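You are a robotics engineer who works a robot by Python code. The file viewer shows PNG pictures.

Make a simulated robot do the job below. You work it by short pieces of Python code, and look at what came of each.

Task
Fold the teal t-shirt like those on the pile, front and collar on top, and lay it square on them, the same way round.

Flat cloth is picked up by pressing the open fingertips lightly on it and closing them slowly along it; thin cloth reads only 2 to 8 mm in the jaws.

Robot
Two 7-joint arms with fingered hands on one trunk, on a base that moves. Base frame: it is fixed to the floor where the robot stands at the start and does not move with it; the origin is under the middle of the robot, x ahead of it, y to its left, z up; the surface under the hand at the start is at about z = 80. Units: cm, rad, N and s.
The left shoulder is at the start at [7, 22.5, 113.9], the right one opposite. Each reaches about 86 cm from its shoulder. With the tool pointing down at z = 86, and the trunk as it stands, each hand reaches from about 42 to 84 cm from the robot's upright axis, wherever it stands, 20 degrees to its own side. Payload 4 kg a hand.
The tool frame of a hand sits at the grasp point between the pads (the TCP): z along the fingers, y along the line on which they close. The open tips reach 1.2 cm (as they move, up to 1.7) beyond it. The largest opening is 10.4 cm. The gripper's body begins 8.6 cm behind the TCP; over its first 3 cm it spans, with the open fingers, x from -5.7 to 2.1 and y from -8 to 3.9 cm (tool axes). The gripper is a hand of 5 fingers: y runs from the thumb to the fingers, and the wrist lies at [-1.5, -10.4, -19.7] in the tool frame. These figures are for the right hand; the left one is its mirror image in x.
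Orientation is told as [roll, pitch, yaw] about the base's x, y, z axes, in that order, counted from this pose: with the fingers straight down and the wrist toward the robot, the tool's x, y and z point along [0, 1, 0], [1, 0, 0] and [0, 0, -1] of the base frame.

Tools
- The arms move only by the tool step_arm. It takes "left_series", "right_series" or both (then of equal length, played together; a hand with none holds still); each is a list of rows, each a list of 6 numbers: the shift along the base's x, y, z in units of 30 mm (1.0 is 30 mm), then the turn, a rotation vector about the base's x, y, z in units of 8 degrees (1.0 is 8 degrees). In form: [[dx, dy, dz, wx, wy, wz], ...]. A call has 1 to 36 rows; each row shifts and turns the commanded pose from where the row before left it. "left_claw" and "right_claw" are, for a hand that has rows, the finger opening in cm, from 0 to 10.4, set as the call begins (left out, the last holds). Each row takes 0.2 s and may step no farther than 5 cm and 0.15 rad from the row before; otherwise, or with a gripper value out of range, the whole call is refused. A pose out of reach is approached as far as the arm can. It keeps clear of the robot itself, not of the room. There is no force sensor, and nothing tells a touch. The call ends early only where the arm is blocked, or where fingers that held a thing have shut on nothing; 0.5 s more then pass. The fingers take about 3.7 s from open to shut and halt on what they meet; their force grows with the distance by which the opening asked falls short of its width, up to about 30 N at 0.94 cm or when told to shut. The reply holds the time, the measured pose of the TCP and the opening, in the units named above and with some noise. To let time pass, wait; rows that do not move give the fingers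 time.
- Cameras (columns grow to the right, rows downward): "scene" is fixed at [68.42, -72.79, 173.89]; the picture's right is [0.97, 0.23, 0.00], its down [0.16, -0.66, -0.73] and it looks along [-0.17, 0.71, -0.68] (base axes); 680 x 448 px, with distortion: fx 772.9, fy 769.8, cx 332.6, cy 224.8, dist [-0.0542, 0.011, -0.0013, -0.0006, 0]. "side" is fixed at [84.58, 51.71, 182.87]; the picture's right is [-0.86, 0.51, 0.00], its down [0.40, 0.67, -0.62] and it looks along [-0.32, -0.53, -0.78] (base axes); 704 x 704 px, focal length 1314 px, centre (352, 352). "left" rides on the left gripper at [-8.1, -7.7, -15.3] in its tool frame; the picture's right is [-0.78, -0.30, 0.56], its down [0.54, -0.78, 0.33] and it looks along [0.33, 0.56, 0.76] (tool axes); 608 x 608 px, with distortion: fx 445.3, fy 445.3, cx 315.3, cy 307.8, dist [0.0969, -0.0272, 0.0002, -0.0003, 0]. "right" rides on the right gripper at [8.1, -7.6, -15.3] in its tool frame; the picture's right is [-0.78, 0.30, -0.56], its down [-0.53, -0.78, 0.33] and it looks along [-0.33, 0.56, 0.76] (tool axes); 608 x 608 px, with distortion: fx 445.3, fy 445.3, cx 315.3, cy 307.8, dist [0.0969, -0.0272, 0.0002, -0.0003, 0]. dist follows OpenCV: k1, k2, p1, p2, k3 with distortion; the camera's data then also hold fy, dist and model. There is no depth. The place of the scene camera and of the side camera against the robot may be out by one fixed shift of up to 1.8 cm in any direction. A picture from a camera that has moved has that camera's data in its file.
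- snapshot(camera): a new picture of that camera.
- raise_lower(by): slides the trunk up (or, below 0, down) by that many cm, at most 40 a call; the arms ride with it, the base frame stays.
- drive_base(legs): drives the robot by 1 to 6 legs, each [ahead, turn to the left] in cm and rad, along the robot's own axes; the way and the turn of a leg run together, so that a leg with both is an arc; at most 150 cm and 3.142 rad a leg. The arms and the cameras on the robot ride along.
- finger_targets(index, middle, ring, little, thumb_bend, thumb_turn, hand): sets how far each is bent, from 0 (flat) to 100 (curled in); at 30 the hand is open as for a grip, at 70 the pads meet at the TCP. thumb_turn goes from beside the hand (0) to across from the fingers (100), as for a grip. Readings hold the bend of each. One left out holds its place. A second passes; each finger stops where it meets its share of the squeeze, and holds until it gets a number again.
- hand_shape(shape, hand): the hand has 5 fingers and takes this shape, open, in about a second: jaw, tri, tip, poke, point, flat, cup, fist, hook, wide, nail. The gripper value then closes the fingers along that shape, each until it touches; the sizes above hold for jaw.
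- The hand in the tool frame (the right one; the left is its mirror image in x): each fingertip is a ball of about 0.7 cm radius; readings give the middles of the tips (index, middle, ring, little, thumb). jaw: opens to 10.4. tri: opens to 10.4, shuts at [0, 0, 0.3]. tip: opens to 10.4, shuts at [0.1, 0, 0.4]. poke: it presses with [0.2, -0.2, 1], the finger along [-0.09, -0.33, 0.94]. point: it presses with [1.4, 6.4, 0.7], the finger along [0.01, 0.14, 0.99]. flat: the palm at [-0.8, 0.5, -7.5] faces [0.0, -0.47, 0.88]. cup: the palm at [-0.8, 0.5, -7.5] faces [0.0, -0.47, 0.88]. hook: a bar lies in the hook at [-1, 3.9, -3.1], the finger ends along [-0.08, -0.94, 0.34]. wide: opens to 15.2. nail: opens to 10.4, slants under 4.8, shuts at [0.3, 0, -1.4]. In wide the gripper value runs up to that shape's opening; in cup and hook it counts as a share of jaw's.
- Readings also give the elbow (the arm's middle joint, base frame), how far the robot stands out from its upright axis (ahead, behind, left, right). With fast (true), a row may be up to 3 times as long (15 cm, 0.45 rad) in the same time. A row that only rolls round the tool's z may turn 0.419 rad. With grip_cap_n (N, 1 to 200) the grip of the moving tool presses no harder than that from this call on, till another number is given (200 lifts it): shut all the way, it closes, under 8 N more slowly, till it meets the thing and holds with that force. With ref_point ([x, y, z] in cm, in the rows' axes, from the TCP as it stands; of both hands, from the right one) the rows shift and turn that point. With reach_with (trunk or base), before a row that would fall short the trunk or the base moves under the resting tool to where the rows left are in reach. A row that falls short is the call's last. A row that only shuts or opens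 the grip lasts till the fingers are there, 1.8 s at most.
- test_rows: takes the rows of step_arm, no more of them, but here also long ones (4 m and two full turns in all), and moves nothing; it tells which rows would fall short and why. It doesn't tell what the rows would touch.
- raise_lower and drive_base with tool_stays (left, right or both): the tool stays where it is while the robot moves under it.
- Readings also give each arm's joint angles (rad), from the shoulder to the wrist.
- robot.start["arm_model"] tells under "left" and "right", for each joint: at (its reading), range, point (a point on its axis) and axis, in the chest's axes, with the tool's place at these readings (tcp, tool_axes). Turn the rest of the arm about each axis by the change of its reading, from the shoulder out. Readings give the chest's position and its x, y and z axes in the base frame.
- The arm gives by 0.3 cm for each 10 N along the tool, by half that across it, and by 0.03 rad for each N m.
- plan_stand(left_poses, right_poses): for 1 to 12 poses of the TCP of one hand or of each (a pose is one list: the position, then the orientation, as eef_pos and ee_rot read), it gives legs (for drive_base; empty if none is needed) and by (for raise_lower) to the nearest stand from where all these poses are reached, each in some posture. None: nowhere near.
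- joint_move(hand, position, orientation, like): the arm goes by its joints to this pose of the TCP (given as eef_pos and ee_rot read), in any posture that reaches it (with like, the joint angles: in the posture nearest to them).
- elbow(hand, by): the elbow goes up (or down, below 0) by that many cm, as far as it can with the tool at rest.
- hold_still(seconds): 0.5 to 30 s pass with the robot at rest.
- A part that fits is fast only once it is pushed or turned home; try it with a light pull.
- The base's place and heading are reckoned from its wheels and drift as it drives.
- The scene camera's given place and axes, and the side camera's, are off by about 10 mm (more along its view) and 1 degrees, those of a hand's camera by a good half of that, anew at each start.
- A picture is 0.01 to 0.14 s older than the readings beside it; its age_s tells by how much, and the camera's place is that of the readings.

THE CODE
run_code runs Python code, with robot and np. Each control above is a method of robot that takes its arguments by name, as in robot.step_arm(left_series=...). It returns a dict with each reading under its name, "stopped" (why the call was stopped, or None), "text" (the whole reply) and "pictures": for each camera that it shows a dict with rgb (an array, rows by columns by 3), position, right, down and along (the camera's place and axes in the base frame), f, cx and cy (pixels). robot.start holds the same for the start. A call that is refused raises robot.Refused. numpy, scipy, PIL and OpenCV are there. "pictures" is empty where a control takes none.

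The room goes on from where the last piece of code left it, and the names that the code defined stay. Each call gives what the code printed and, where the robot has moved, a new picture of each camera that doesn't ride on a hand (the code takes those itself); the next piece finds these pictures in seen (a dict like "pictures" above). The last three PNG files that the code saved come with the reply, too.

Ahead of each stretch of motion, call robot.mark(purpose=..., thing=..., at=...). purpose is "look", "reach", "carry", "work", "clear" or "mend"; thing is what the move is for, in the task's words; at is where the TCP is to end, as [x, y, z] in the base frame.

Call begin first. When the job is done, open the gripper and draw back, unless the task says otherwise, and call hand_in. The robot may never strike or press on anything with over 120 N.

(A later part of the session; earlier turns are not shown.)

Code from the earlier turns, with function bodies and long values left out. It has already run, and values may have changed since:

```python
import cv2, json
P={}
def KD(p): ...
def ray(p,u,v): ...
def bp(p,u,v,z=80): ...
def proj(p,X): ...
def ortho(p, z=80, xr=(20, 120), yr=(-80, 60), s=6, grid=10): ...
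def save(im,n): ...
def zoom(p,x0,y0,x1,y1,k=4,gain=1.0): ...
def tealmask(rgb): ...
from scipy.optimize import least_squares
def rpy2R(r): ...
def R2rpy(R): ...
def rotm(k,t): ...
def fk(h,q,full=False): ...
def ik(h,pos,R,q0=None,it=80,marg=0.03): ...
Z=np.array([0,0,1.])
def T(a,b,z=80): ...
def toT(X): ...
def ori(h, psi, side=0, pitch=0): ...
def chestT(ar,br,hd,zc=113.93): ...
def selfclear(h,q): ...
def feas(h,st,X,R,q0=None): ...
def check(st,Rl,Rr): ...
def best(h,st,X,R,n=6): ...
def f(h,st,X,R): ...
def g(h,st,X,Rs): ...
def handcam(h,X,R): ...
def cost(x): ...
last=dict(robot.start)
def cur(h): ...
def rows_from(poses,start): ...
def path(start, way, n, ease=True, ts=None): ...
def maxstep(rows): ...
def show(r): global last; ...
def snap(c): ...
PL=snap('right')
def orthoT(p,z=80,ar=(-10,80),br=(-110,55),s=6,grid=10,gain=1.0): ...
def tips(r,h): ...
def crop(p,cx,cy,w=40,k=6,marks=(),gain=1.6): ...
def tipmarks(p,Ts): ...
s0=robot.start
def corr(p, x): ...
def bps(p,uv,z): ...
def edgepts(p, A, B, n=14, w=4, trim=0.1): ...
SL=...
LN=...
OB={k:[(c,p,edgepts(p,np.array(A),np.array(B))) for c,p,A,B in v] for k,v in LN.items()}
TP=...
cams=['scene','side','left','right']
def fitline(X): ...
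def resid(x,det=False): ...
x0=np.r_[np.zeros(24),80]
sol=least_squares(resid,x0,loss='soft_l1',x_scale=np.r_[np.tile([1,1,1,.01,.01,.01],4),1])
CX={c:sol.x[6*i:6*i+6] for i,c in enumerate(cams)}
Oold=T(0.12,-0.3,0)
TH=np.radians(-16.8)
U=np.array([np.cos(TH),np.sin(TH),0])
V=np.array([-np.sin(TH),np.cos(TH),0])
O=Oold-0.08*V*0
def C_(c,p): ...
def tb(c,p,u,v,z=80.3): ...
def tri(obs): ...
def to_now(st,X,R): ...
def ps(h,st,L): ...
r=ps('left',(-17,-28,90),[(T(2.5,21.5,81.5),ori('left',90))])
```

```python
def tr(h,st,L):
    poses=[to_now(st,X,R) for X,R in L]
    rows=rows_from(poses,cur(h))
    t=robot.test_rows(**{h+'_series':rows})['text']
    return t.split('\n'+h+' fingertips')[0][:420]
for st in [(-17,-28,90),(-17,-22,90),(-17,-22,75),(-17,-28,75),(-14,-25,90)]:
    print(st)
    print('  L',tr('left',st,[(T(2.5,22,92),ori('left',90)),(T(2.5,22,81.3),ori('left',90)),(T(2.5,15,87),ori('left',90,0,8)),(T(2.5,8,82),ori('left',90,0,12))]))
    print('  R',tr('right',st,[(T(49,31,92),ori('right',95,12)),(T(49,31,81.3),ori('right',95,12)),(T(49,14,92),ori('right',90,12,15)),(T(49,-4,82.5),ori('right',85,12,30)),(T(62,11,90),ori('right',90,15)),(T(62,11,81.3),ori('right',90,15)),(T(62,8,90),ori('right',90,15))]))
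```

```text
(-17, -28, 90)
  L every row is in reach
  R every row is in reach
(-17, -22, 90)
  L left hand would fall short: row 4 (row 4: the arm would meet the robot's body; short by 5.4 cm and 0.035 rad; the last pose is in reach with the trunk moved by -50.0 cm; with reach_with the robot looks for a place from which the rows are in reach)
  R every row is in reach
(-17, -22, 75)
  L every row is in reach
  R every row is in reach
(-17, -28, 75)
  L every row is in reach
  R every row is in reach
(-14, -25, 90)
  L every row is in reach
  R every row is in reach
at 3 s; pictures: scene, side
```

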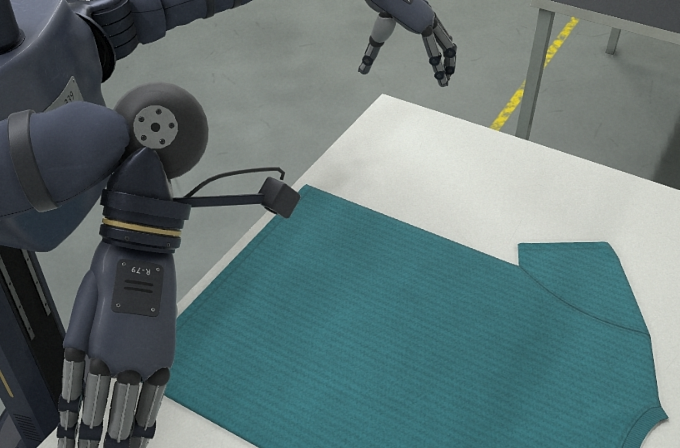

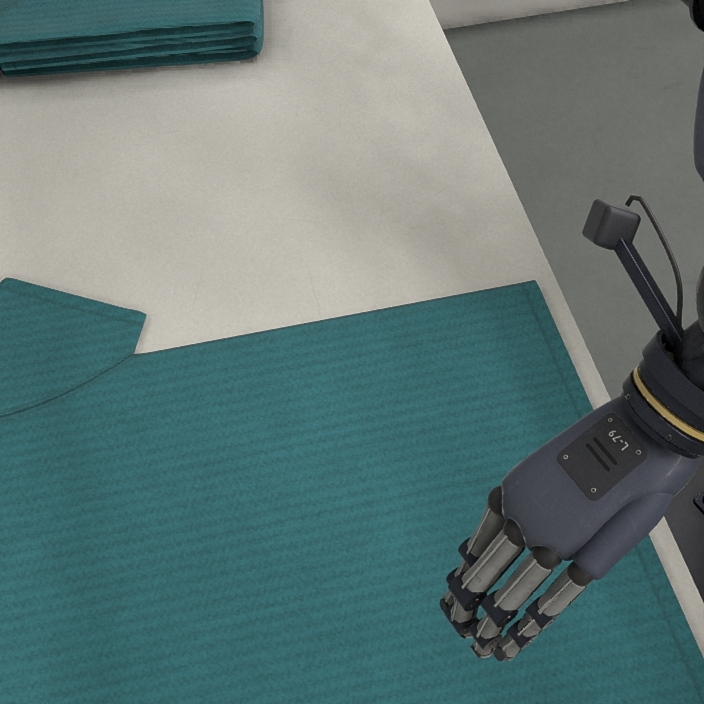

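```python
def standT():
    b=last['robot x, y, heading']; t=toT([b[0],b[1],0]); return np.array([t[0],t[1],np.degrees(b[2]-TH)])
s=standT(); print(s)
d1=(-16.7-s[0])/np.cos(np.radians(s[2])); b1=s[1]+d1*np.sin(np.radians(s[2]))
legs=[[float(d1),0.0],[0.0,float(np.radians(90-s[2]))],[float(-27.5-b1),0.0]]; print(legs)
robot.mark(purpose='reach',thing="the teal t-shirt's left sleeve and hem corner",at=T(49,31,81.3).tolist())
r=robot.drive_base(legs=legs); show(r); print(standT()); print(r['text'][-400:])
```

```text
[-26.91826675 -15.09612449  16.68540844]
[[10.66741120643621, 0.0], [0.0, 1.279581012459849], [-15.466666142822861, 0.0]]
stopped None clock 8.6 base [6.31, -14.61, 1.293] chest z 113.9
left T [-39.69  27.2  111.72] rot [0.0, -0.002, 1.288] gap 10.37 elbow [-29.6, 26.8, 115.5]
right T [ 27.95  16.74 120.11] rot [-0.361, -0.052, 0.11] gap 10.37 elbow [55.7, -11.1, 134.4]
[-16.80980177 -27.36823661  90.88344291]
, [-4.26, 5.78, -1.91], [0.1, -5.85, 0.22]]
right_joint angles: [2.74, 0.845, -2.438, 1.662, 1.524, -2.012, 1.384]
right_elbow: [55.7, -11.1, 134.4]
trunk travel left (down, up): [-63.4, 30.6]
robot x, y, heading: [6.31, -14.61, 1.293]
stands out: [63.0, 27.0, 54.0, 54.0]
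chest position: [6.4, -15.01, 113.9]
chest axes: [[0.2785, 0.9604, 0.0014], [-0.9604, 0.2785, 0.0001], [-0.0003, -0.0014, 1.0]]
at 9 s; pictures: scene, side
```

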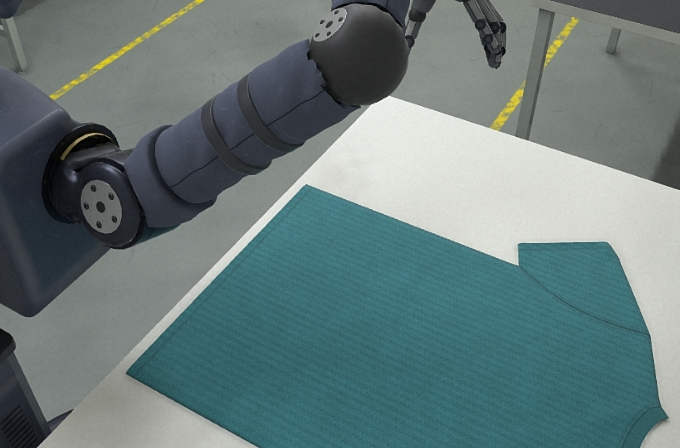

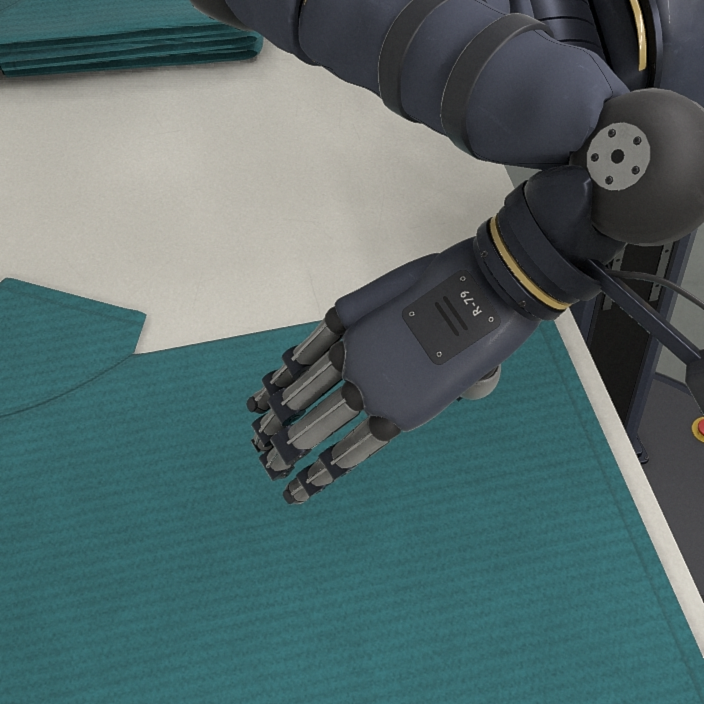

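```python
OUT=[(0.2,24.9),(41.4,25.0),(39.6,29.8),(52.7,38.0),(64.1,21.3),(70.2,7.5),(70.2,-7.5),(64.1,-21.5),(52.8,-38.2),(39.6,-29.9),(41.4,-25.2),(0.2,-24.9)]
def overlay(p,polys,z=80.3,gain=1.2,k=1):
    im=np.clip(p['rgb']*float(gain),0,255).astype(np.uint8)
    im=cv2.resize(im,None,fx=k,fy=k,interpolation=cv2.INTER_CUBIC)
    for poly in polys:
        pts=[]
        for A,B in zip(poly,poly[1:]+poly[:1]):
            for t in np.linspace(0,1,25): pts.append(T(A[0]+(B[0]-A[0])*t,A[1]+(B[1]-A[1])*t,z))
        for u,v in proj(p,pts):
            if u>-100: cv2.circle(im,(int((u+.5)*k),int((v+.5)*k)),1,(255,0,0),-1)
    return im
TAB=[(-1.9,59),(77,59),(77,-109),(-1.9,-109)]
H1={h:snap(h) for h in('left','right')}; S1=dict(seen); r1=dict(last)
save(np.hstack([overlay(C_(h,H1[h]),[OUT,TAB]) for h in H1]),'z1.png')
ims=[]
for c,h,i in [('scene','left',0),('scene','left',4),('side','right',0),('side','right',3)]:
    p=C_(c,S1[c]); m=tipmarks(p,tips(last,h)); ims.append(crop(p,m[i][0],m[i][1],36,5,m))
save(np.hstack(ims),'z2.png')
```

```text
at 9 s; pictures: z1.png, z2.png
```

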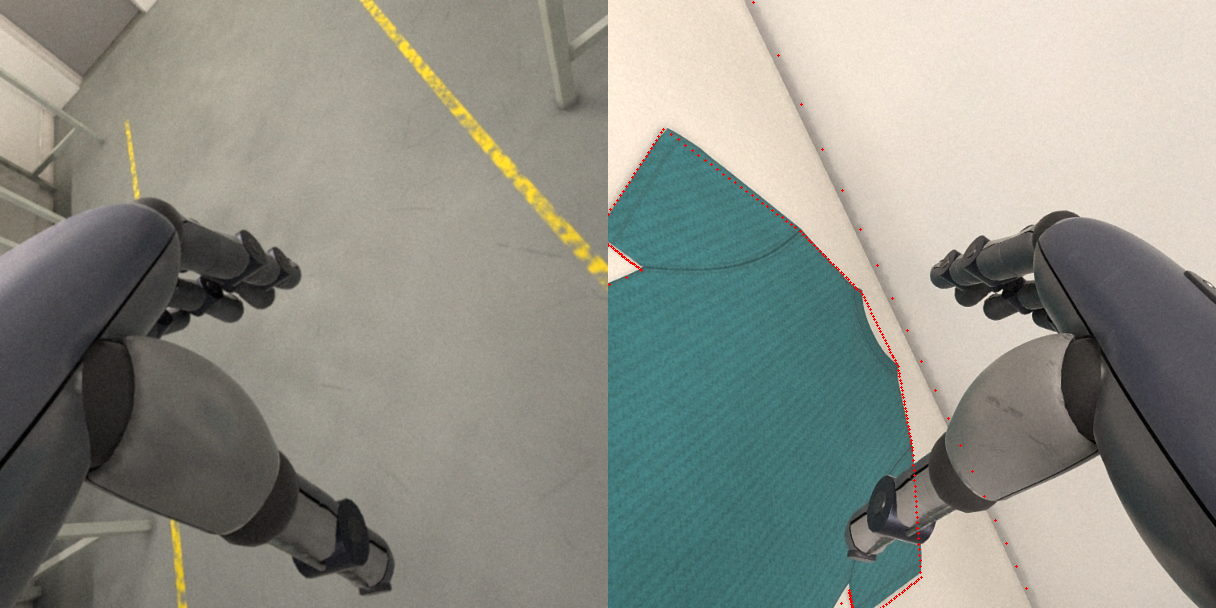

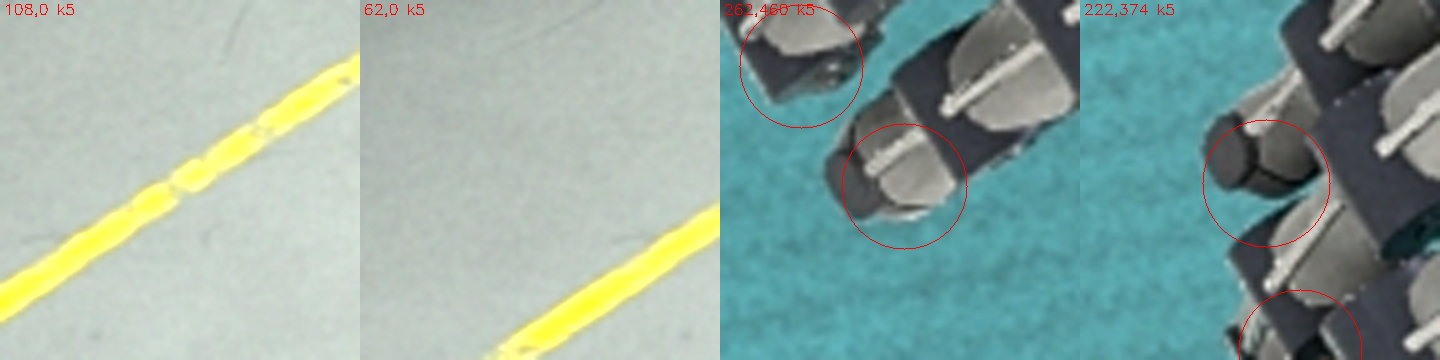

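```python
CMD={h:cur(h) for h in('left','right')}
def go(L=None,R=None,lc=None,rc=None,test=False,**kw):
    # L,R: lists of poses, one per row
    a={}
    if L is not None: a['left_series']=rows_from(L,CMD['left'])
    if R is not None: a['right_series']=rows_from(R,CMD['right'])
    print('steps',[(len(v),maxstep(v)) for v in a.values()])
    if test:
        t=robot.test_rows(**a)['text']; ok=t.startswith('every row'); 
        if not ok: print(t[:700])
        return ok
    if lc is not None: a['left_claw']=lc
    if rc is not None: a['right_claw']=rc
    r=robot.step_arm(**a,**kw); show(r)
    if L is not None: CMD['left']=L[-1]
    if R is not None: CMD['right']=R[-1]
    for h in CMD: print(h,'meas-cmd',(toT(cur(h)[0])-toT(CMD[h][0])).round(2),'bend',r[h+'_bend'])
    return r
def tipsT(h): return np.array([toT(x) for x in tips(last,h)]).round(2)
RL1=ori('left',90); RR1=ori('right',92,10)
L=path(CMD['left'],[(T(-8,22.5,97),RL1),(T(2.4,21.0,85),RL1)],17)
R=path(CMD['right'],[(T(50.5,32.2,85),RR1)],17)
if go(L,R,test=True):
    robot.mark(purpose='reach',thing="the teal t-shirt's left sleeve and hem corner",at=T(50.5,32.2,81.6).tolist())
    r=go(L,R,4.6,4.6)
    for h in('left','right'): print(r[h+'_fingertips'],'\n',tipsT(h))
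    H2={h:snap(h) for h in('left','right')}; r2=dict(last)
    save(np.hstack([overlay(C_(h,H2[h]),[OUT,TAB]) for h in H2]),'z1.png')
```

```text
steps [(17, (np.float64(3.71), np.float64(0.001))), (17, (np.float64(3.29), np.float64(0.09)))]
steps [(17, (np.float64(3.71), np.float64(0.001))), (17, (np.float64(3.29), np.float64(0.09)))]
stopped None clock 12.6 base [6.31, -14.6, 1.293] chest z 113.9
left T [ 2.45 21.12 84.93] rot [0.002, 0.0, 1.279] gap 4.58 elbow [4.4, 24.9, 105.7]
right T [50.5  32.37 84.94] rot [-0.178, -0.002, 1.313] gap 4.55 elbow [62.4, -7.9, 112.5]
left meas-cmd [ 0.05  0.12 -0.07] bend [52.0, 52.0, 52.0, 52.0, 53.0, 100.0]
right meas-cmd [-0.    0.17 -0.06] bend [52.0, 52.0, 52.0, 52.0, 53.0, 100.0]
[[-0.6, 2.9, 0.35], [1.11, 3.06, 0.43], [2.59, 3.07, 0.06], [4.1, 3.31, -1.18], [-0.04, -3.03, 0.31]] 
 [[ 3.04 24.02 84.58]
 [ 1.33 24.18 84.5 ]
 [-0.15 24.18 84.88]
 [-1.65 24.42 86.12]
 [ 2.49 18.09 84.62]]
[[0.57, 2.95, 0.42], [-1.1, 2.92, 0.36], [-2.72, 3.11, -0.01], [-4.2, 3.29, -1.2], [-0.02, -3.1, 0.31]] 
 [[49.9  35.31 84.43]
 [51.54 35.33 84.79]
 [53.06 35.58 85.44]
 [54.3  35.8  86.87]
 [50.68 29.28 84.63]]
at 13 s; pictures: scene, side, z1.png
```

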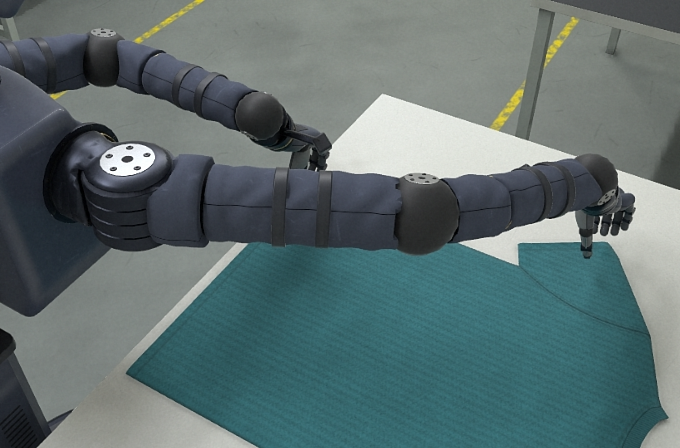

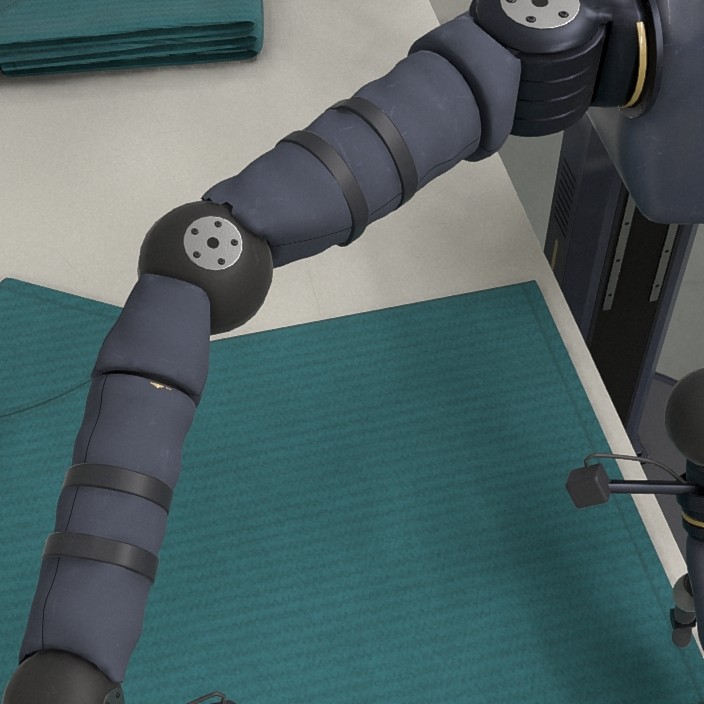

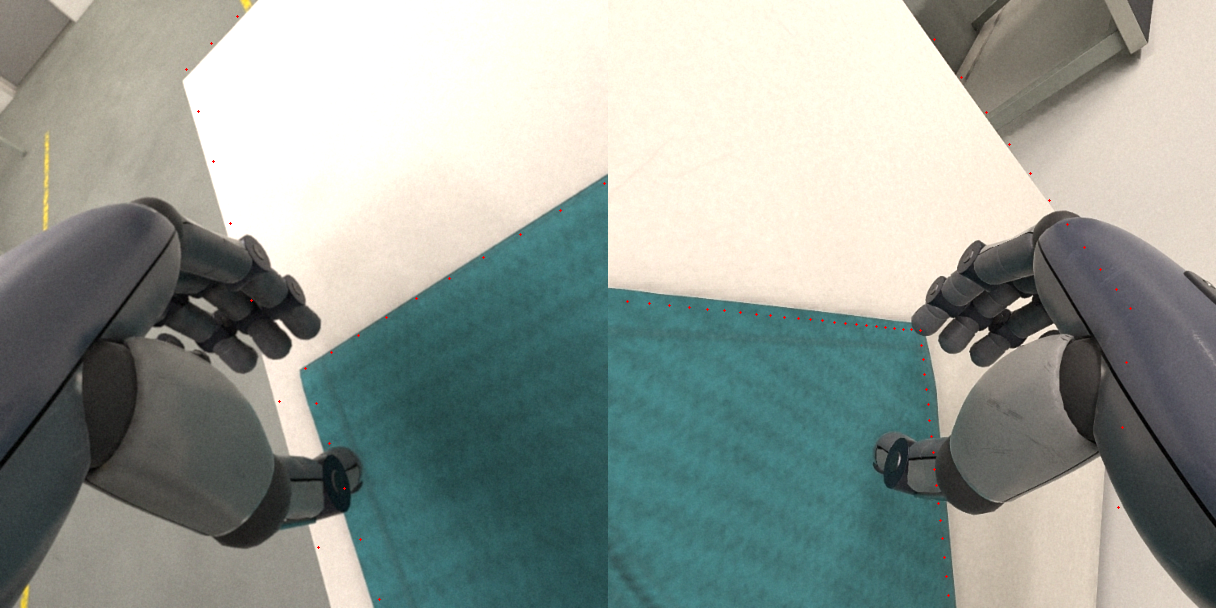

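```python
def drift(p,d):
    # reported frame -> true frame; d = dx,dy,dyaw about the robot's place
    q=dict(p); Rz=rotm(Z,d[2]); c=np.array([6.3,-14.6,0])
    q['position']=c+Rz@(np.array(p['position'])-c)+np.array([d[0],d[1],0])
    for k in('right','down','along'): q[k]=Rz@np.array(p[k])
    return q
OB2={k:[(c,p,uv,0) for c,p,uv in v] for k,v in OB.items()}
def add(k,c,p,A,B,ep=1,w=5): OB2.setdefault(k,[]).append((c,p,edgepts(p,np.array(A,float),np.array(B,float),w=w),ep))
add('Lside','left',H2['left'],(302,369),(606,175)); add('hem','left',H2['left'],(301,372),(328,455)); add('hem','left',H2['left'],(345,515),(374,606))
add('front','left',H2['left'],(183,82),(228,238)); add('front','left',H2['left'],(308,525),(333,606)); add('left','left',H2['left'],(184,80),(256,2))
add('LslvHem','right',H2['right'],(2,288),(302,322)); add('left','right',H2['right'],(296,2),(444,208))
add('LslvHem','right',H1['right'],(1,212),(58,128)); add('Lsh','right',H1['right'],(193,231),(243,282)); add('LslvTop','right',H1['right'],(85,145),(190,228))
add('LslvTop','right',H2['right'],(337,500),(349,606)); add('LslvTop','right',H2['right'],(325,375),(331,432))
TP2=[t+(0,) for t in TP]+[('side',S1['side'],tips(r1,'right')[0],(262+(895-720)/5-.5,460+165/5-.5),2.5,1)]
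def resid2(x,det=False):
    cx={c:x[6*i:6*i+6] for i,c in enumerate(cams)}; zt=x[24]; d=x[25:28]; th=x[28]; r=[]; L={}
    for k,v in OB2.items():
        z=zt if k in('front','left') else zt+th
        Xs=[bps(drift(corr(p,cx[c]),d*ep),uv,z)[:,:2] for c,p,uv,ep in v]; X=np.vstack(Xs); m,dd=fitline(X); L[k]=(m,dd)
        n=np.array([-dd[1],dd[0]]); e=(X-m)@n; r+=list(e/0.25)
        if det: print(k,toT(np.r_[m,80]).round(2),round(np.degrees(np.arctan2(dd[1],dd[0])),2),[round(((x_-m)@n).mean(),2) for x_ in Xs])
    for c,p,X,uv,sg,ep in TP2:
        Xt=drift(dict(position=X,right=Z,down=Z,along=Z),d*ep)['position']
        e=(proj(corr(p,cx[c]),Xt)[0]-uv); r+=list(e/sg)
    r.append(np.dot(L['front'][1],L['left'][1])/0.003)
    for c in cams:
        k=1.5 if c in('scene','side') else 0.5; a=0.017 if c in('scene','side') else 0.01
        r+=list(cx[c][:3]/k)+list(cx[c][3:]/a)
    r+=[(zt-80)/0.7,d[0]/.5,d[1]/.5,d[2]/.01,(th-.25)/.1]
    return np.array(r)
sol2=least_squares(resid2,np.r_[sol.x,0,0,0,.25],loss='soft_l1',x_scale=np.r_[np.tile([1,1,1,.01,.01,.01],4),1,1,1,.01,1])
resid2(sol2.x,True); print(sol2.x[:24].reshape(4,6).round(3),sol2.x[24:].round(4), np.sqrt(np.diag(np.linalg.inv(sol2.jac.T@sol2.jac)))[24:].round(3))
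```

```text
Lside [17.91 24.7  80.  ] -16.93 [np.float64(-0.06), np.float64(0.04), np.float64(0.02)]
Rside [ 19.14 -24.99  80.  ] -16.87 [np.float64(-0.02), np.float64(0.03), np.float64(-0.02)]
hem [-0.12  4.12 80.  ] 73.19 [np.float64(-0.01), np.float64(0.02), np.float64(-0.02), np.float64(0.02), np.float64(0.0), np.float64(-0.01)]
LslvHem [46.41 33.87 80.  ] 15.09 [np.float64(0.09), np.float64(-0.08), np.float64(-0.0), np.float64(-0.01)]
Lsh [66.33 15.18 80.  ] 93.37 [np.float64(-0.02), np.float64(0.01), np.float64(0.01)]
LslvTop [59.  29.3 80. ] 105.45 [np.float64(0.03), np.float64(0.02), np.float64(-0.03), np.float64(-0.02), np.float64(-0.0)]
RslvHem [ 44.42 -33.03  80.  ] -49.27 [np.float64(-0.03), np.float64(0.03)]
RslvBot [ 40.35 -27.5   80.  ] 49.68 [np.float64(-0.01), np.float64(0.01)]
front [-2.23 -7.24 80.  ] 73.18 [np.float64(-0.05), np.float64(0.03), np.float64(-0.01), np.float64(-0.0), np.float64(0.03), np.float64(-0.01)]
left [37.32 58.78 80.  ] -16.83 [np.float64(0.01), np.float64(0.03), np.float64(-0.01), np.float64(-0.03)]
[[-2.050e-01  2.258e+00 -4.080e-01 -3.000e-03 -7.000e-03 -2.000e-03]
 [-8.720e-01  1.100e-02  1.718e+00 -2.000e-03 -3.000e-03 -5.000e-03]
 [ 4.300e-02  1.850e-01  1.096e+00  2.000e-03  9.000e-03 -2.000e-03]
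 [ 2.050e-01  8.100e-02 -5.950e-01 -1.300e-02  2.000e-03 -1.000e-03]] [ 8.00051e+01 -2.67000e-01  1.12000e-02 -7.40000e-03  3.45700e-01] [0.164 0.154 0.245 0.003 0.127]
at 13 s; pictures: none, as the robot has not moved
```

```python
CX={c:sol2.x[6*i:6*i+6] for i,c in enumerate(cams)}
O_true=T(-0.12,-0.15,0); TH_true=np.radians(-16.85)
def setdrift(Rz,t):
    # true = Rz@reported + t
    global DRz,Dt,O,TH,U,V
    DRz,Dt=Rz,t; O=Rz.T@(O_true-t); TH=TH_true-np.arctan2(Rz[1,0],Rz[0,0])
    U=np.array([np.cos(TH),np.sin(TH),0]); V=np.array([-np.sin(TH),np.cos(TH),0])
d=sol2.x[25:28]; c0=np.array([6.3,-14.6,0]); Rz=rotm(Z,d[2]); setdrift(Rz,c0-Rz@c0+np.array([d[0],d[1],0]))
def C_(c,p):
    q=corr(p,CX[c])
    if c in('scene','side'):
        q['position']=DRz.T@(q['position']-Dt)
        for k in('right','down','along'): q[k]=DRz.T@q[k]
    return q
OUT=[(0,24.85),(41.2,24.85),(39.4,29.6),(52.6,38.0),(63.9,21.3),(70.1,7.4),(70.1,-7.4),(63.9,-21.3),(52.6,-38.0),(39.4,-29.6),(41.2,-24.85),(0,-24.85)]
TAB=[(-2.1,58.9),(76,58.9),(76,-109),(-2.1,-109)]
for h in H2: print(h,tipsT(h).tolist())
print(tb('left',H2['left'],301,370),tb('right',H2['right'],2,288),tb('right',H2['right'],302,322),standT())
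RL1=ori('left',90); RR1=ori('right',92,8)
L=path(CMD['left'],[(T(2.3,21.0,81.3),RL1)],5)
R=path(CMD['right'],[(T(50.3,32.2,81.35),RR1)],5)
if go(L,R,test=True):
    r=go(L,R)
    for h in('left','right'): print(r[h+'_fingertips'],'\n',tipsT(h))
    H3={h:snap(h) for h in('left','right')}
    save(np.hstack([zoom(H3['left'],150,200,450,560,2,1.3),zoom(H3['right'],170,200,470,560,2,1.3)]),'z1.png')
```

```text
left [[3.26, 23.96, 84.58], [1.56, 24.12, 84.5], [0.08, 24.14, 84.88], [-1.43, 24.39, 86.12], [2.67, 18.03, 84.62]]
right [[50.2, 34.94, 84.43], [51.83, 34.95, 84.79], [53.35, 35.19, 85.44], [54.59, 35.4, 86.87], [50.93, 28.91, 84.63]]
[ 0.2 24.8 80.3] [40.  30.  80.3] [52.1 37.5 80.3] [-16.92771569 -27.28993243  90.50807039]
steps [(5, (np.float64(0.92), np.float64(0.002))), (5, (np.float64(0.92), np.float64(0.009)))]
steps [(5, (np.float64(0.92), np.float64(0.002))), (5, (np.float64(0.92), np.float64(0.009)))]
stopped None clock 14.1 base [6.31, -14.6, 1.293] chest z 113.88
left T [ 2.3  21.15 81.34] rot [0.002, 0.0, 1.281] gap 4.58 elbow [3.9, 24.1, 102.8]
right T [50.3  32.39 81.4 ] rot [-0.141, 0.002, 1.316] gap 4.55 elbow [61.7, -6.0, 110.1]
left meas-cmd [-0.    0.15  0.04] bend [52.0, 53.0, 52.0, 52.0, 52.0, 100.0]
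right meas-cmd [-0.    0.19  0.05] bend [53.0, 52.0, 52.0, 52.0, 53.0, 100.0]
[[-0.6, 2.9, 0.35], [1.11, 3.06, 0.43], [2.59, 3.07, 0.06], [4.1, 3.31, -1.18], [-0.04, -3.03, 0.31]] 
 [[ 2.91 24.05 80.99]
 [ 1.2  24.22 80.91]
 [-0.28 24.23 81.29]
 [-1.79 24.48 82.53]
 [ 2.33 18.12 81.03]]
[[0.57, 2.95, 0.42], [-1.1, 2.92, 0.36], [-2.72, 3.11, -0.01], [-4.2, 3.29, -1.2], [-0.02, -3.1, 0.31]] 
 [[49.7  35.33 80.9 ]
 [51.35 35.35 81.19]
 [52.89 35.59 81.79]
 [54.18 35.81 83.17]
 [50.46 29.3  81.1 ]]
at 14 s; pictures: scene, side, z1.png
```

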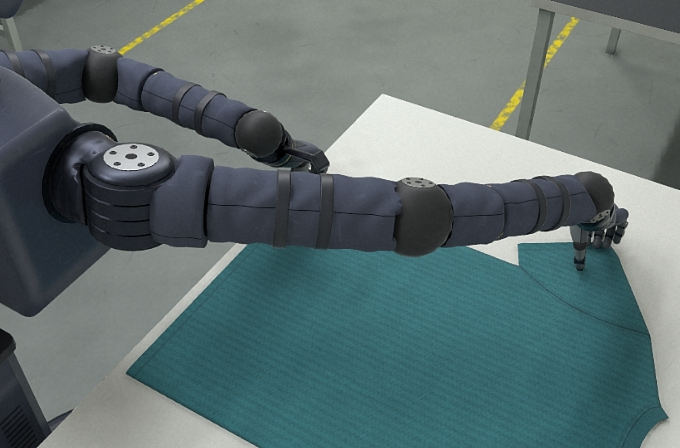

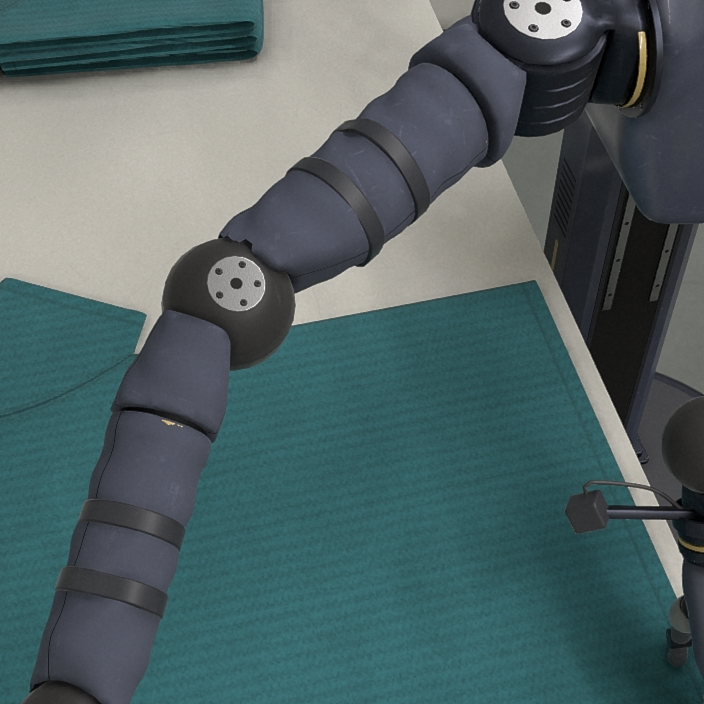

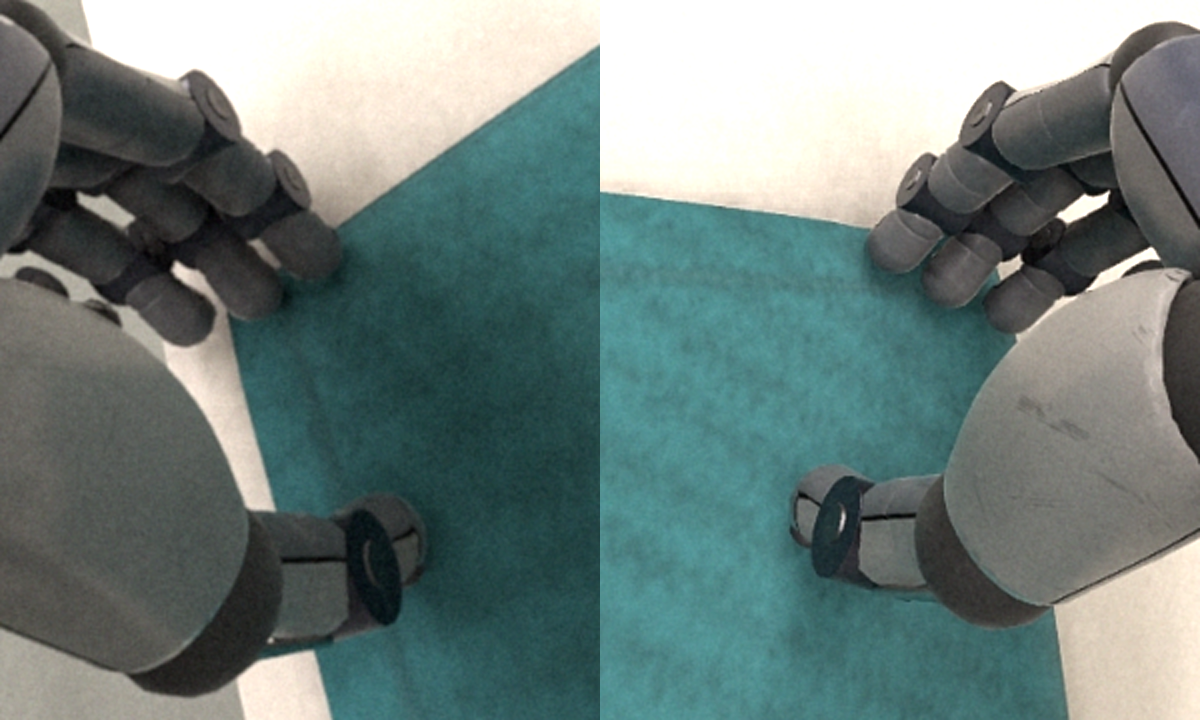

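```python
def pinch_path(h,dy,dz,n=8,hold=3):
    X,R=CMD[h]; y=R[:,1].copy(); y[2]=0; y/=np.linalg.norm(y)
    return [(X+y*dy*min(1,(i+1)/n)+Z*dz*min(1,(i+1)/1.),R) for i in range(n+hold)]
robot.mark(purpose='reach',thing="the teal t-shirt's left sleeve and hem corner",at=T(50.3,30.1,81.2).tolist())
r=go(pinch_path('left',-2.1,-0.15),pinch_path('right',-2.1,-0.2),0,0)
for h in('left','right'): print(r[h+'_fingertips'],'\n',tipsT(h))
H3={h:snap(h) for h in('left','right')}
save(np.hstack([zoom(H3['left'],150,200,450,560,2,1.3),zoom(H3['right'],170,200,470,560,2,1.3)]),'z1.png')
```

```text
steps [(11, (np.float64(0.3), np.float64(0.0))), (11, (np.float64(0.33), np.float64(0.0)))]
stopped None clock 16.7 base [6.31, -14.61, 1.293] chest z 113.87
left T [ 2.33 19.09 81.4 ] rot [-0.002, -0.003, 1.279] gap 0.0 elbow [3.8, 24.0, 102.4]
right T [50.31 30.26 81.46] rot [-0.141, -0.002, 1.314] gap 0.0 elbow [62.5, -8.8, 111.4]
left meas-cmd [0.03 0.19 0.25] bend [67.0, 71.0, 72.0, 72.0, 70.0, 100.0]
right meas-cmd [-0.06  0.16  0.31] bend [69.0, 71.0, 72.0, 72.0, 70.0, 100.0]
[[-0.52, 0.46, 0.48], [1.41, 0.32, 0.42], [2.66, -0.03, 0.1], [4.19, 0.19, -1.21], [0.01, -0.79, 0.45]] 
 [[ 2.86 19.55 80.92]
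 [ 0.93 19.42 80.98]
 [-0.33 19.07 81.29]
 [-1.86 19.3  82.6 ]
 [ 2.32 18.3  80.95]]
[[0.65, 0.76, 0.51], [-0.91, 0.16, 0.44], [-2.7, 0.05, 0.1], [-4.31, 0.17, -1.19], [0.06, -0.65, 0.4]] 
 [[49.72 31.01 80.87]
 [51.27 30.45 81.15]
 [53.   30.39 81.74]
 [54.41 30.55 83.24]
 [50.33 29.61 81.05]]
at 17 s; pictures: scene, side, z1.png
```

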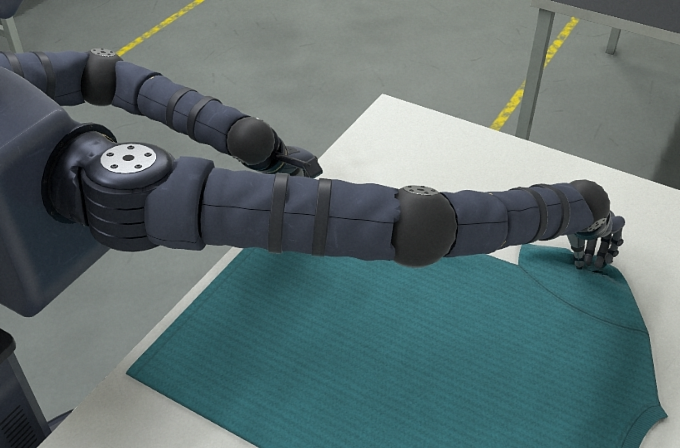

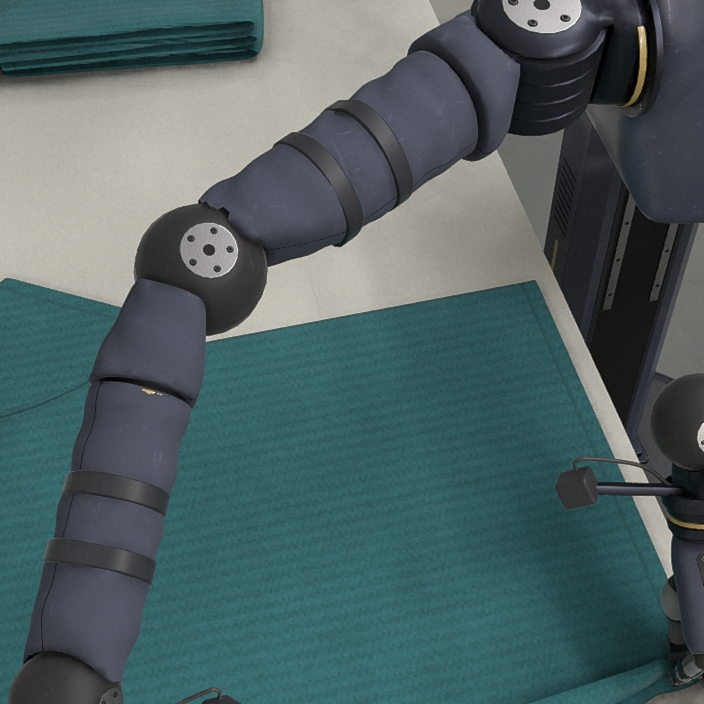

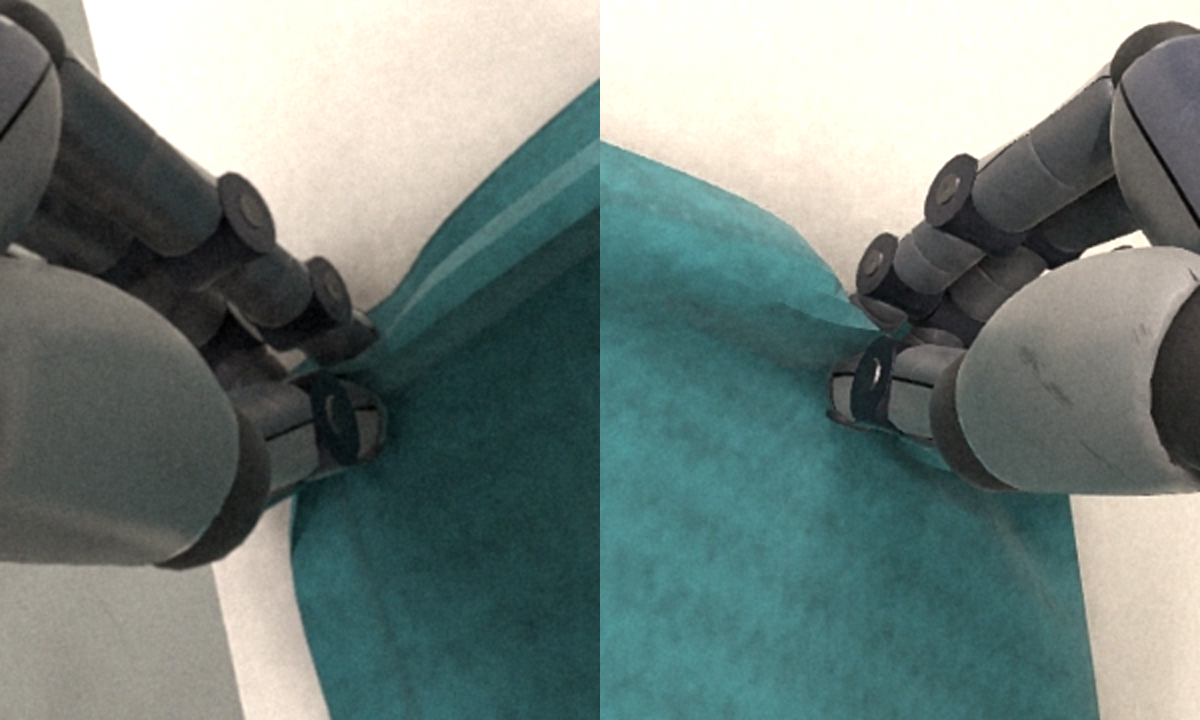

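```python
robot.mark(purpose='work',thing="fold the t-shirt's left side and sleeve in",at=T(50.3,-1.5,83).tolist())
L=path(CMD['left'],[(T(2.3,18.3,83.2),RL1),(T(2.3,16.5,85),ori('left',90,0,3))],7)
R=path(CMD['right'],[(T(50.3,28.8,85),RR1),(T(50.3,22,91),ori('right',91,8,8))],7)
r=go(L,R)
H3={h:snap(h) for h in('left','right')}
save(np.hstack([zoom(H3['left'],0,0,608,608,1,1.2),zoom(H3['right'],0,0,608,608,1,1.2)]),'z1.png')
```

```text
steps [(7, (np.float64(0.79), np.float64(0.016))), (7, (np.float64(2.26), np.float64(0.036)))]
stopped None clock 19.5 base [6.31, -14.6, 1.293] chest z 113.87
left T [ 2.36 16.64 84.93] rot [-0.002, -0.045, 1.285] gap 0.0 elbow [4.1, 24.2, 103.4]
right T [50.26 22.16 90.97] rot [-0.145, -0.136, 1.321] gap 0.0 elbow [61.9, -23.2, 113.4]
left meas-cmd [ 0.06  0.14 -0.07] bend [67.0, 72.0, 72.0, 72.0, 70.0, 100.0]
right meas-cmd [-0.04  0.16 -0.03] bend [68.0, 71.0, 72.0, 72.0, 70.0, 100.0]
at 20 s; pictures: scene, side, z1.png
```

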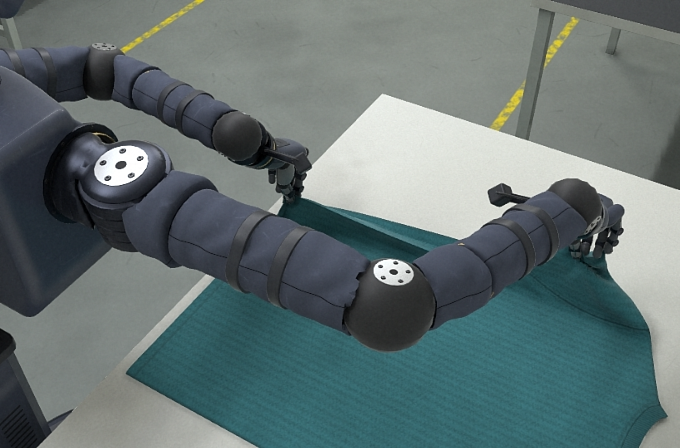

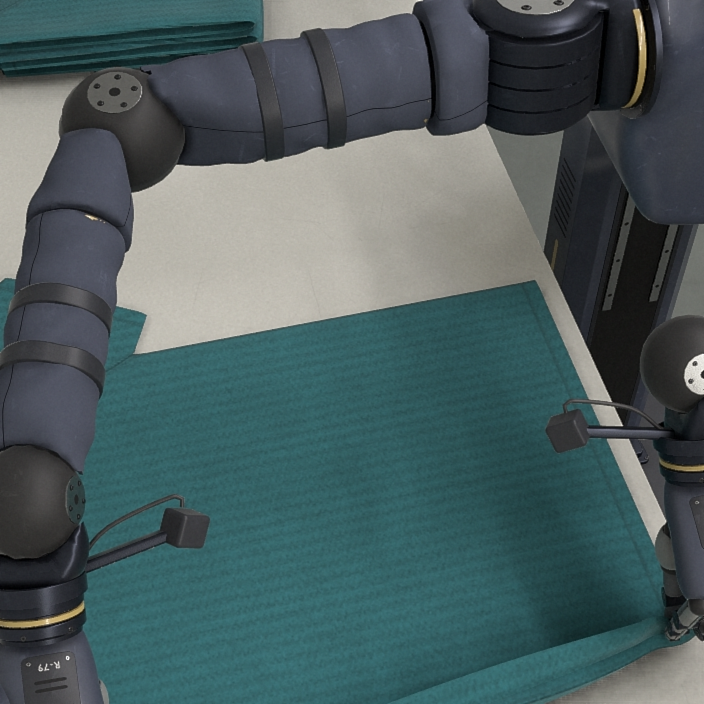

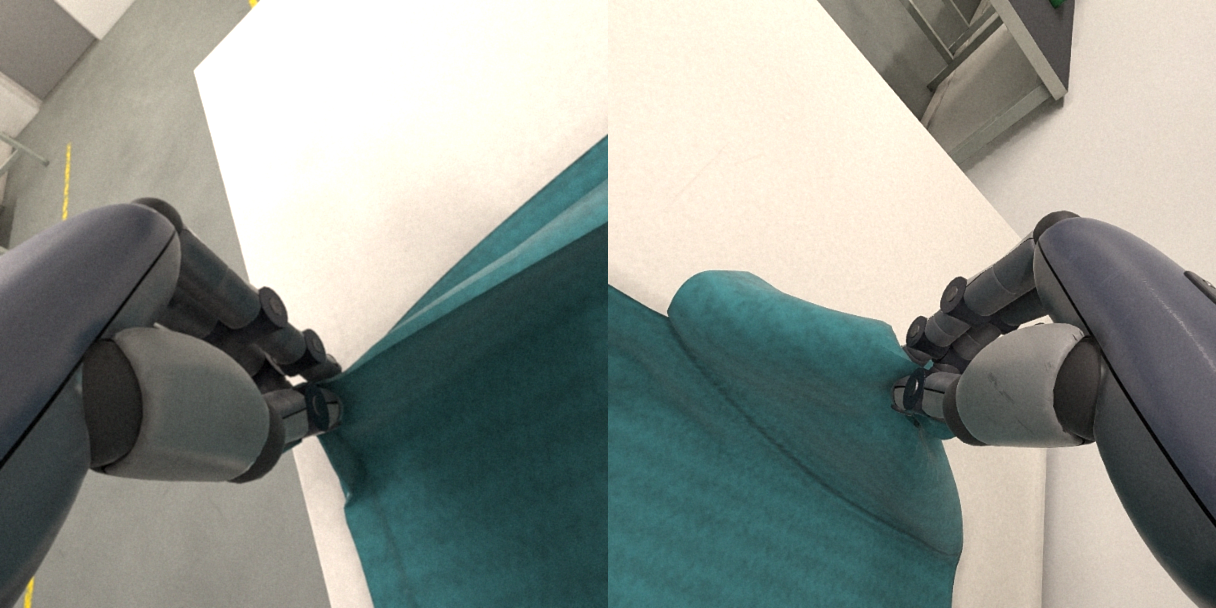

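```python
L=path(CMD['left'],[(T(2.2,13,85.8),ori('left',90,0,7)),(T(2.1,9.8,84.6),ori('left',90,0,10)),(T(2.1,7.7,82.6),ori('left',90,0,12))],15,ts=[0,1,2,3])
R=path(CMD['right'],[(T(50.4,12,93),ori('right',90,8,16)),(T(50.5,3,90),ori('right',89,8,25)),(T(50.6,-3.2,83.2),ori('right',88,8,33))],15,ts=[0,1,2,3])
def look(polys=None,n='z1.png'):
    global H
    H={h:snap(h) for h in('left','right')}
    save(np.hstack([overlay(C_(h,H[h]),polys or []) for h in H]),n)
def tops(z=80.6,ar=(-8,78),br=(-50,42),s=7):
    global S
    S={c:snap(c) for c in('scene','side')}
    save(np.hstack([orthoT(C_(c,S[c]),z,ar,br,s,10,1.3) for c in S]),'top.png')
if go(L,R,test=True):
    r=go(L,R); look(); tops()
```

```text
steps [(15, (np.float64(0.91), np.float64(0.016))), (15, (np.float64(2.48), np.float64(0.039)))]
steps [(15, (np.float64(0.91), np.float64(0.016))), (15, (np.float64(2.48), np.float64(0.039)))]
stopped None clock 23.4 base [6.31, -14.6, 1.293] chest z 113.83
left T [ 2.13  7.89 82.58] rot [0.0, -0.209, 1.285] gap 0.0 elbow [4.7, 19.4, 96.0]
right T [50.58 -2.99 83.12] rot [-0.162, -0.566, 1.339] gap 0.0 elbow [43.2, -40.3, 98.1]
left meas-cmd [ 0.03  0.19 -0.02] bend [67.0, 72.0, 72.0, 72.0, 70.0, 100.0]
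right meas-cmd [-0.02  0.21 -0.08] bend [68.0, 71.0, 72.0, 72.0, 70.0, 100.0]
at 23 s; pictures: scene, side, z1.png, top.png
```

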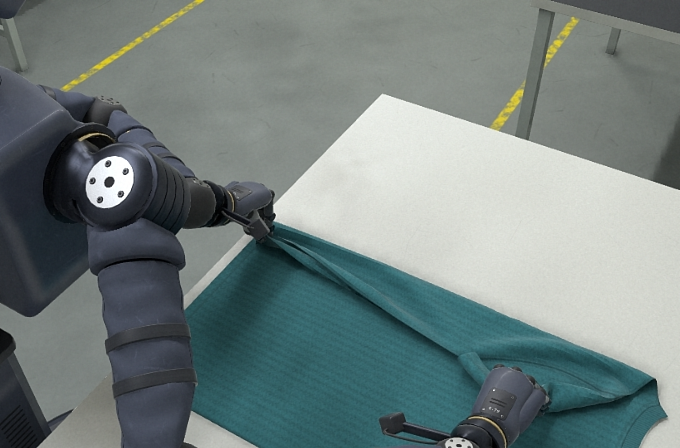

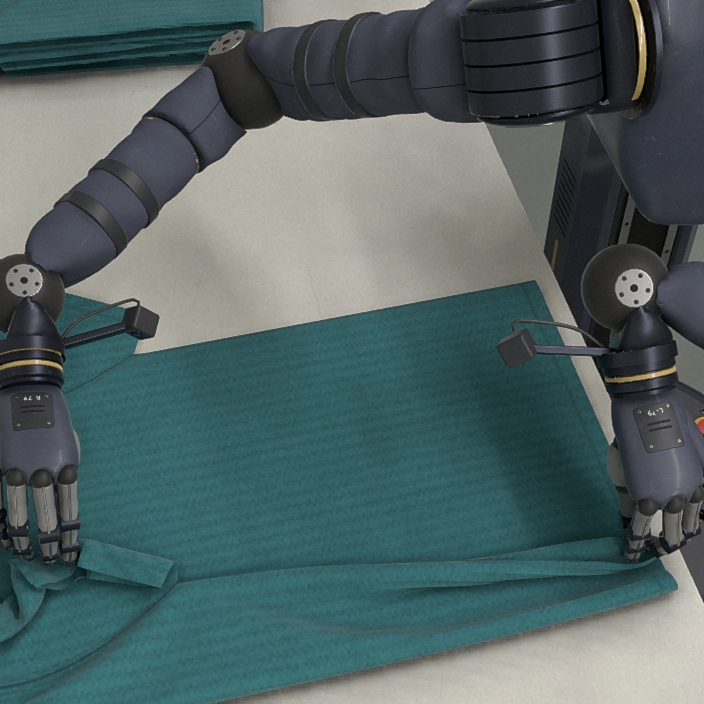

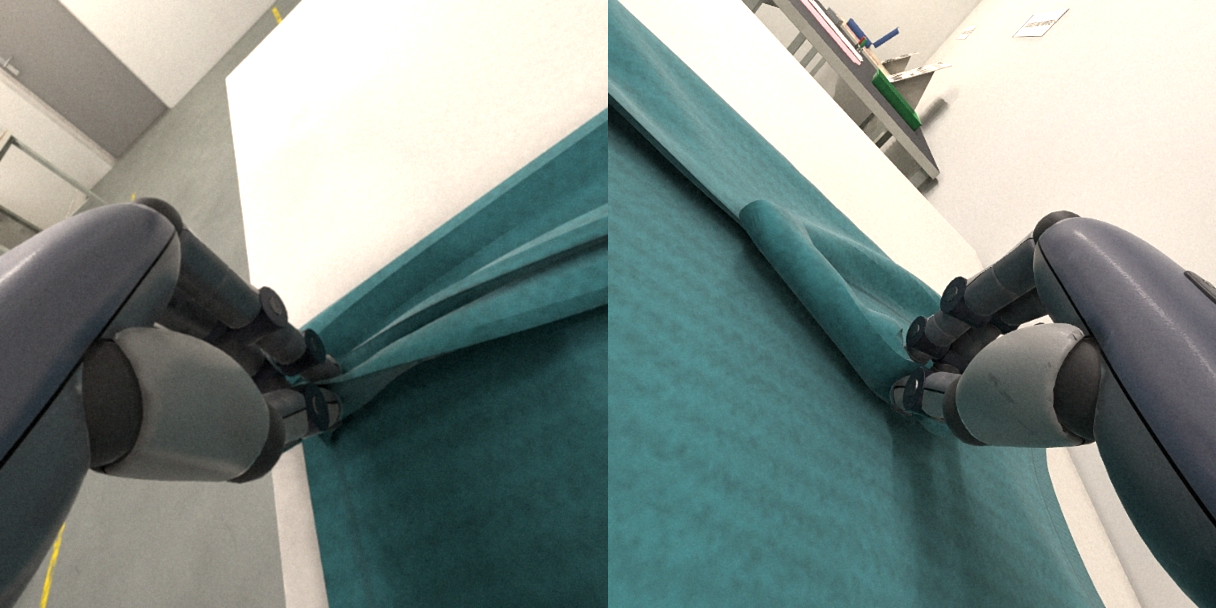

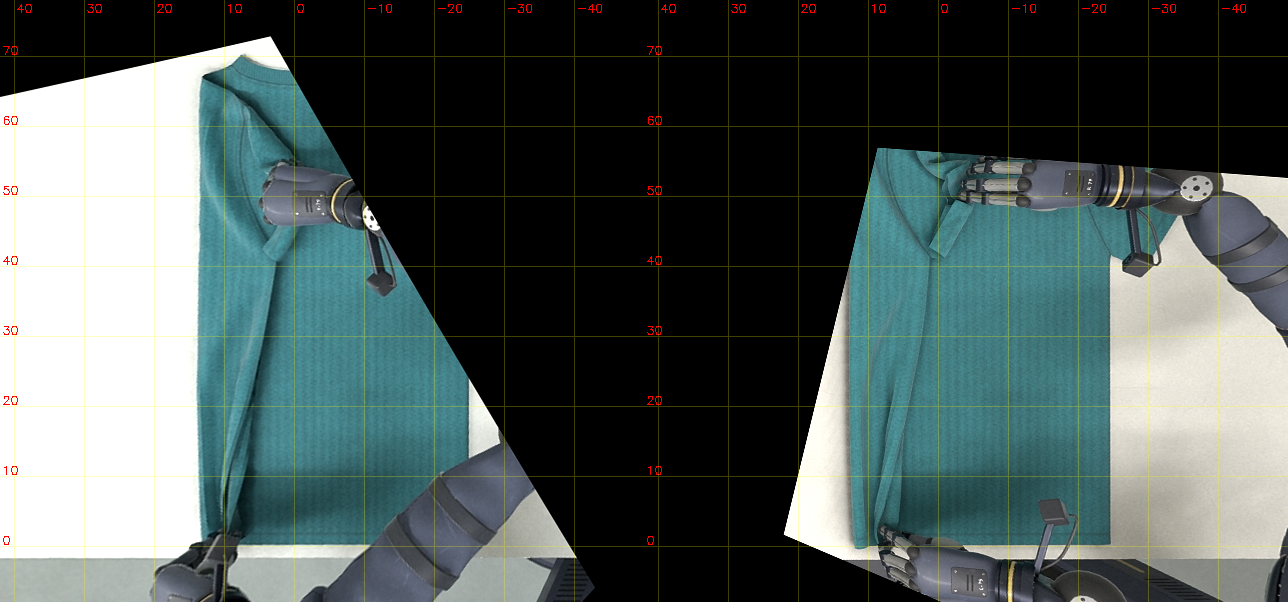

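```python
RL2=ori('left',90); RR2=ori('right',90,8)
L=path(CMD['left'],[(T(2.1,5.8,82.3),ori('left',90,0,5)),(T(2.1,3.2,82.4),ori('left',90,0,0)),(T(2.2,3.6,85.5),RL2),(T(3,11.3,86),RL2)],22,ts=[0,1.1,2.1,2.9,4.4])
R=path(CMD['right'],[(T(50.5,-5.3,82.9),ori('right',89,8,17)),(T(50.3,-9.5,82.7),ori('right',90,8,5)),(T(51.5,-8,87),RR2),(T(62.5,11.3,86.5),RR2)],22,ts=[0,1.1,2.1,2.9,4.4])
print(go(L,R,test=True))
```

```text
steps [(22, (np.float64(1.32), np.float64(0.023))), (22, (np.float64(3.27), np.float64(0.053)))]
True
at 23 s; pictures: scene, side
```

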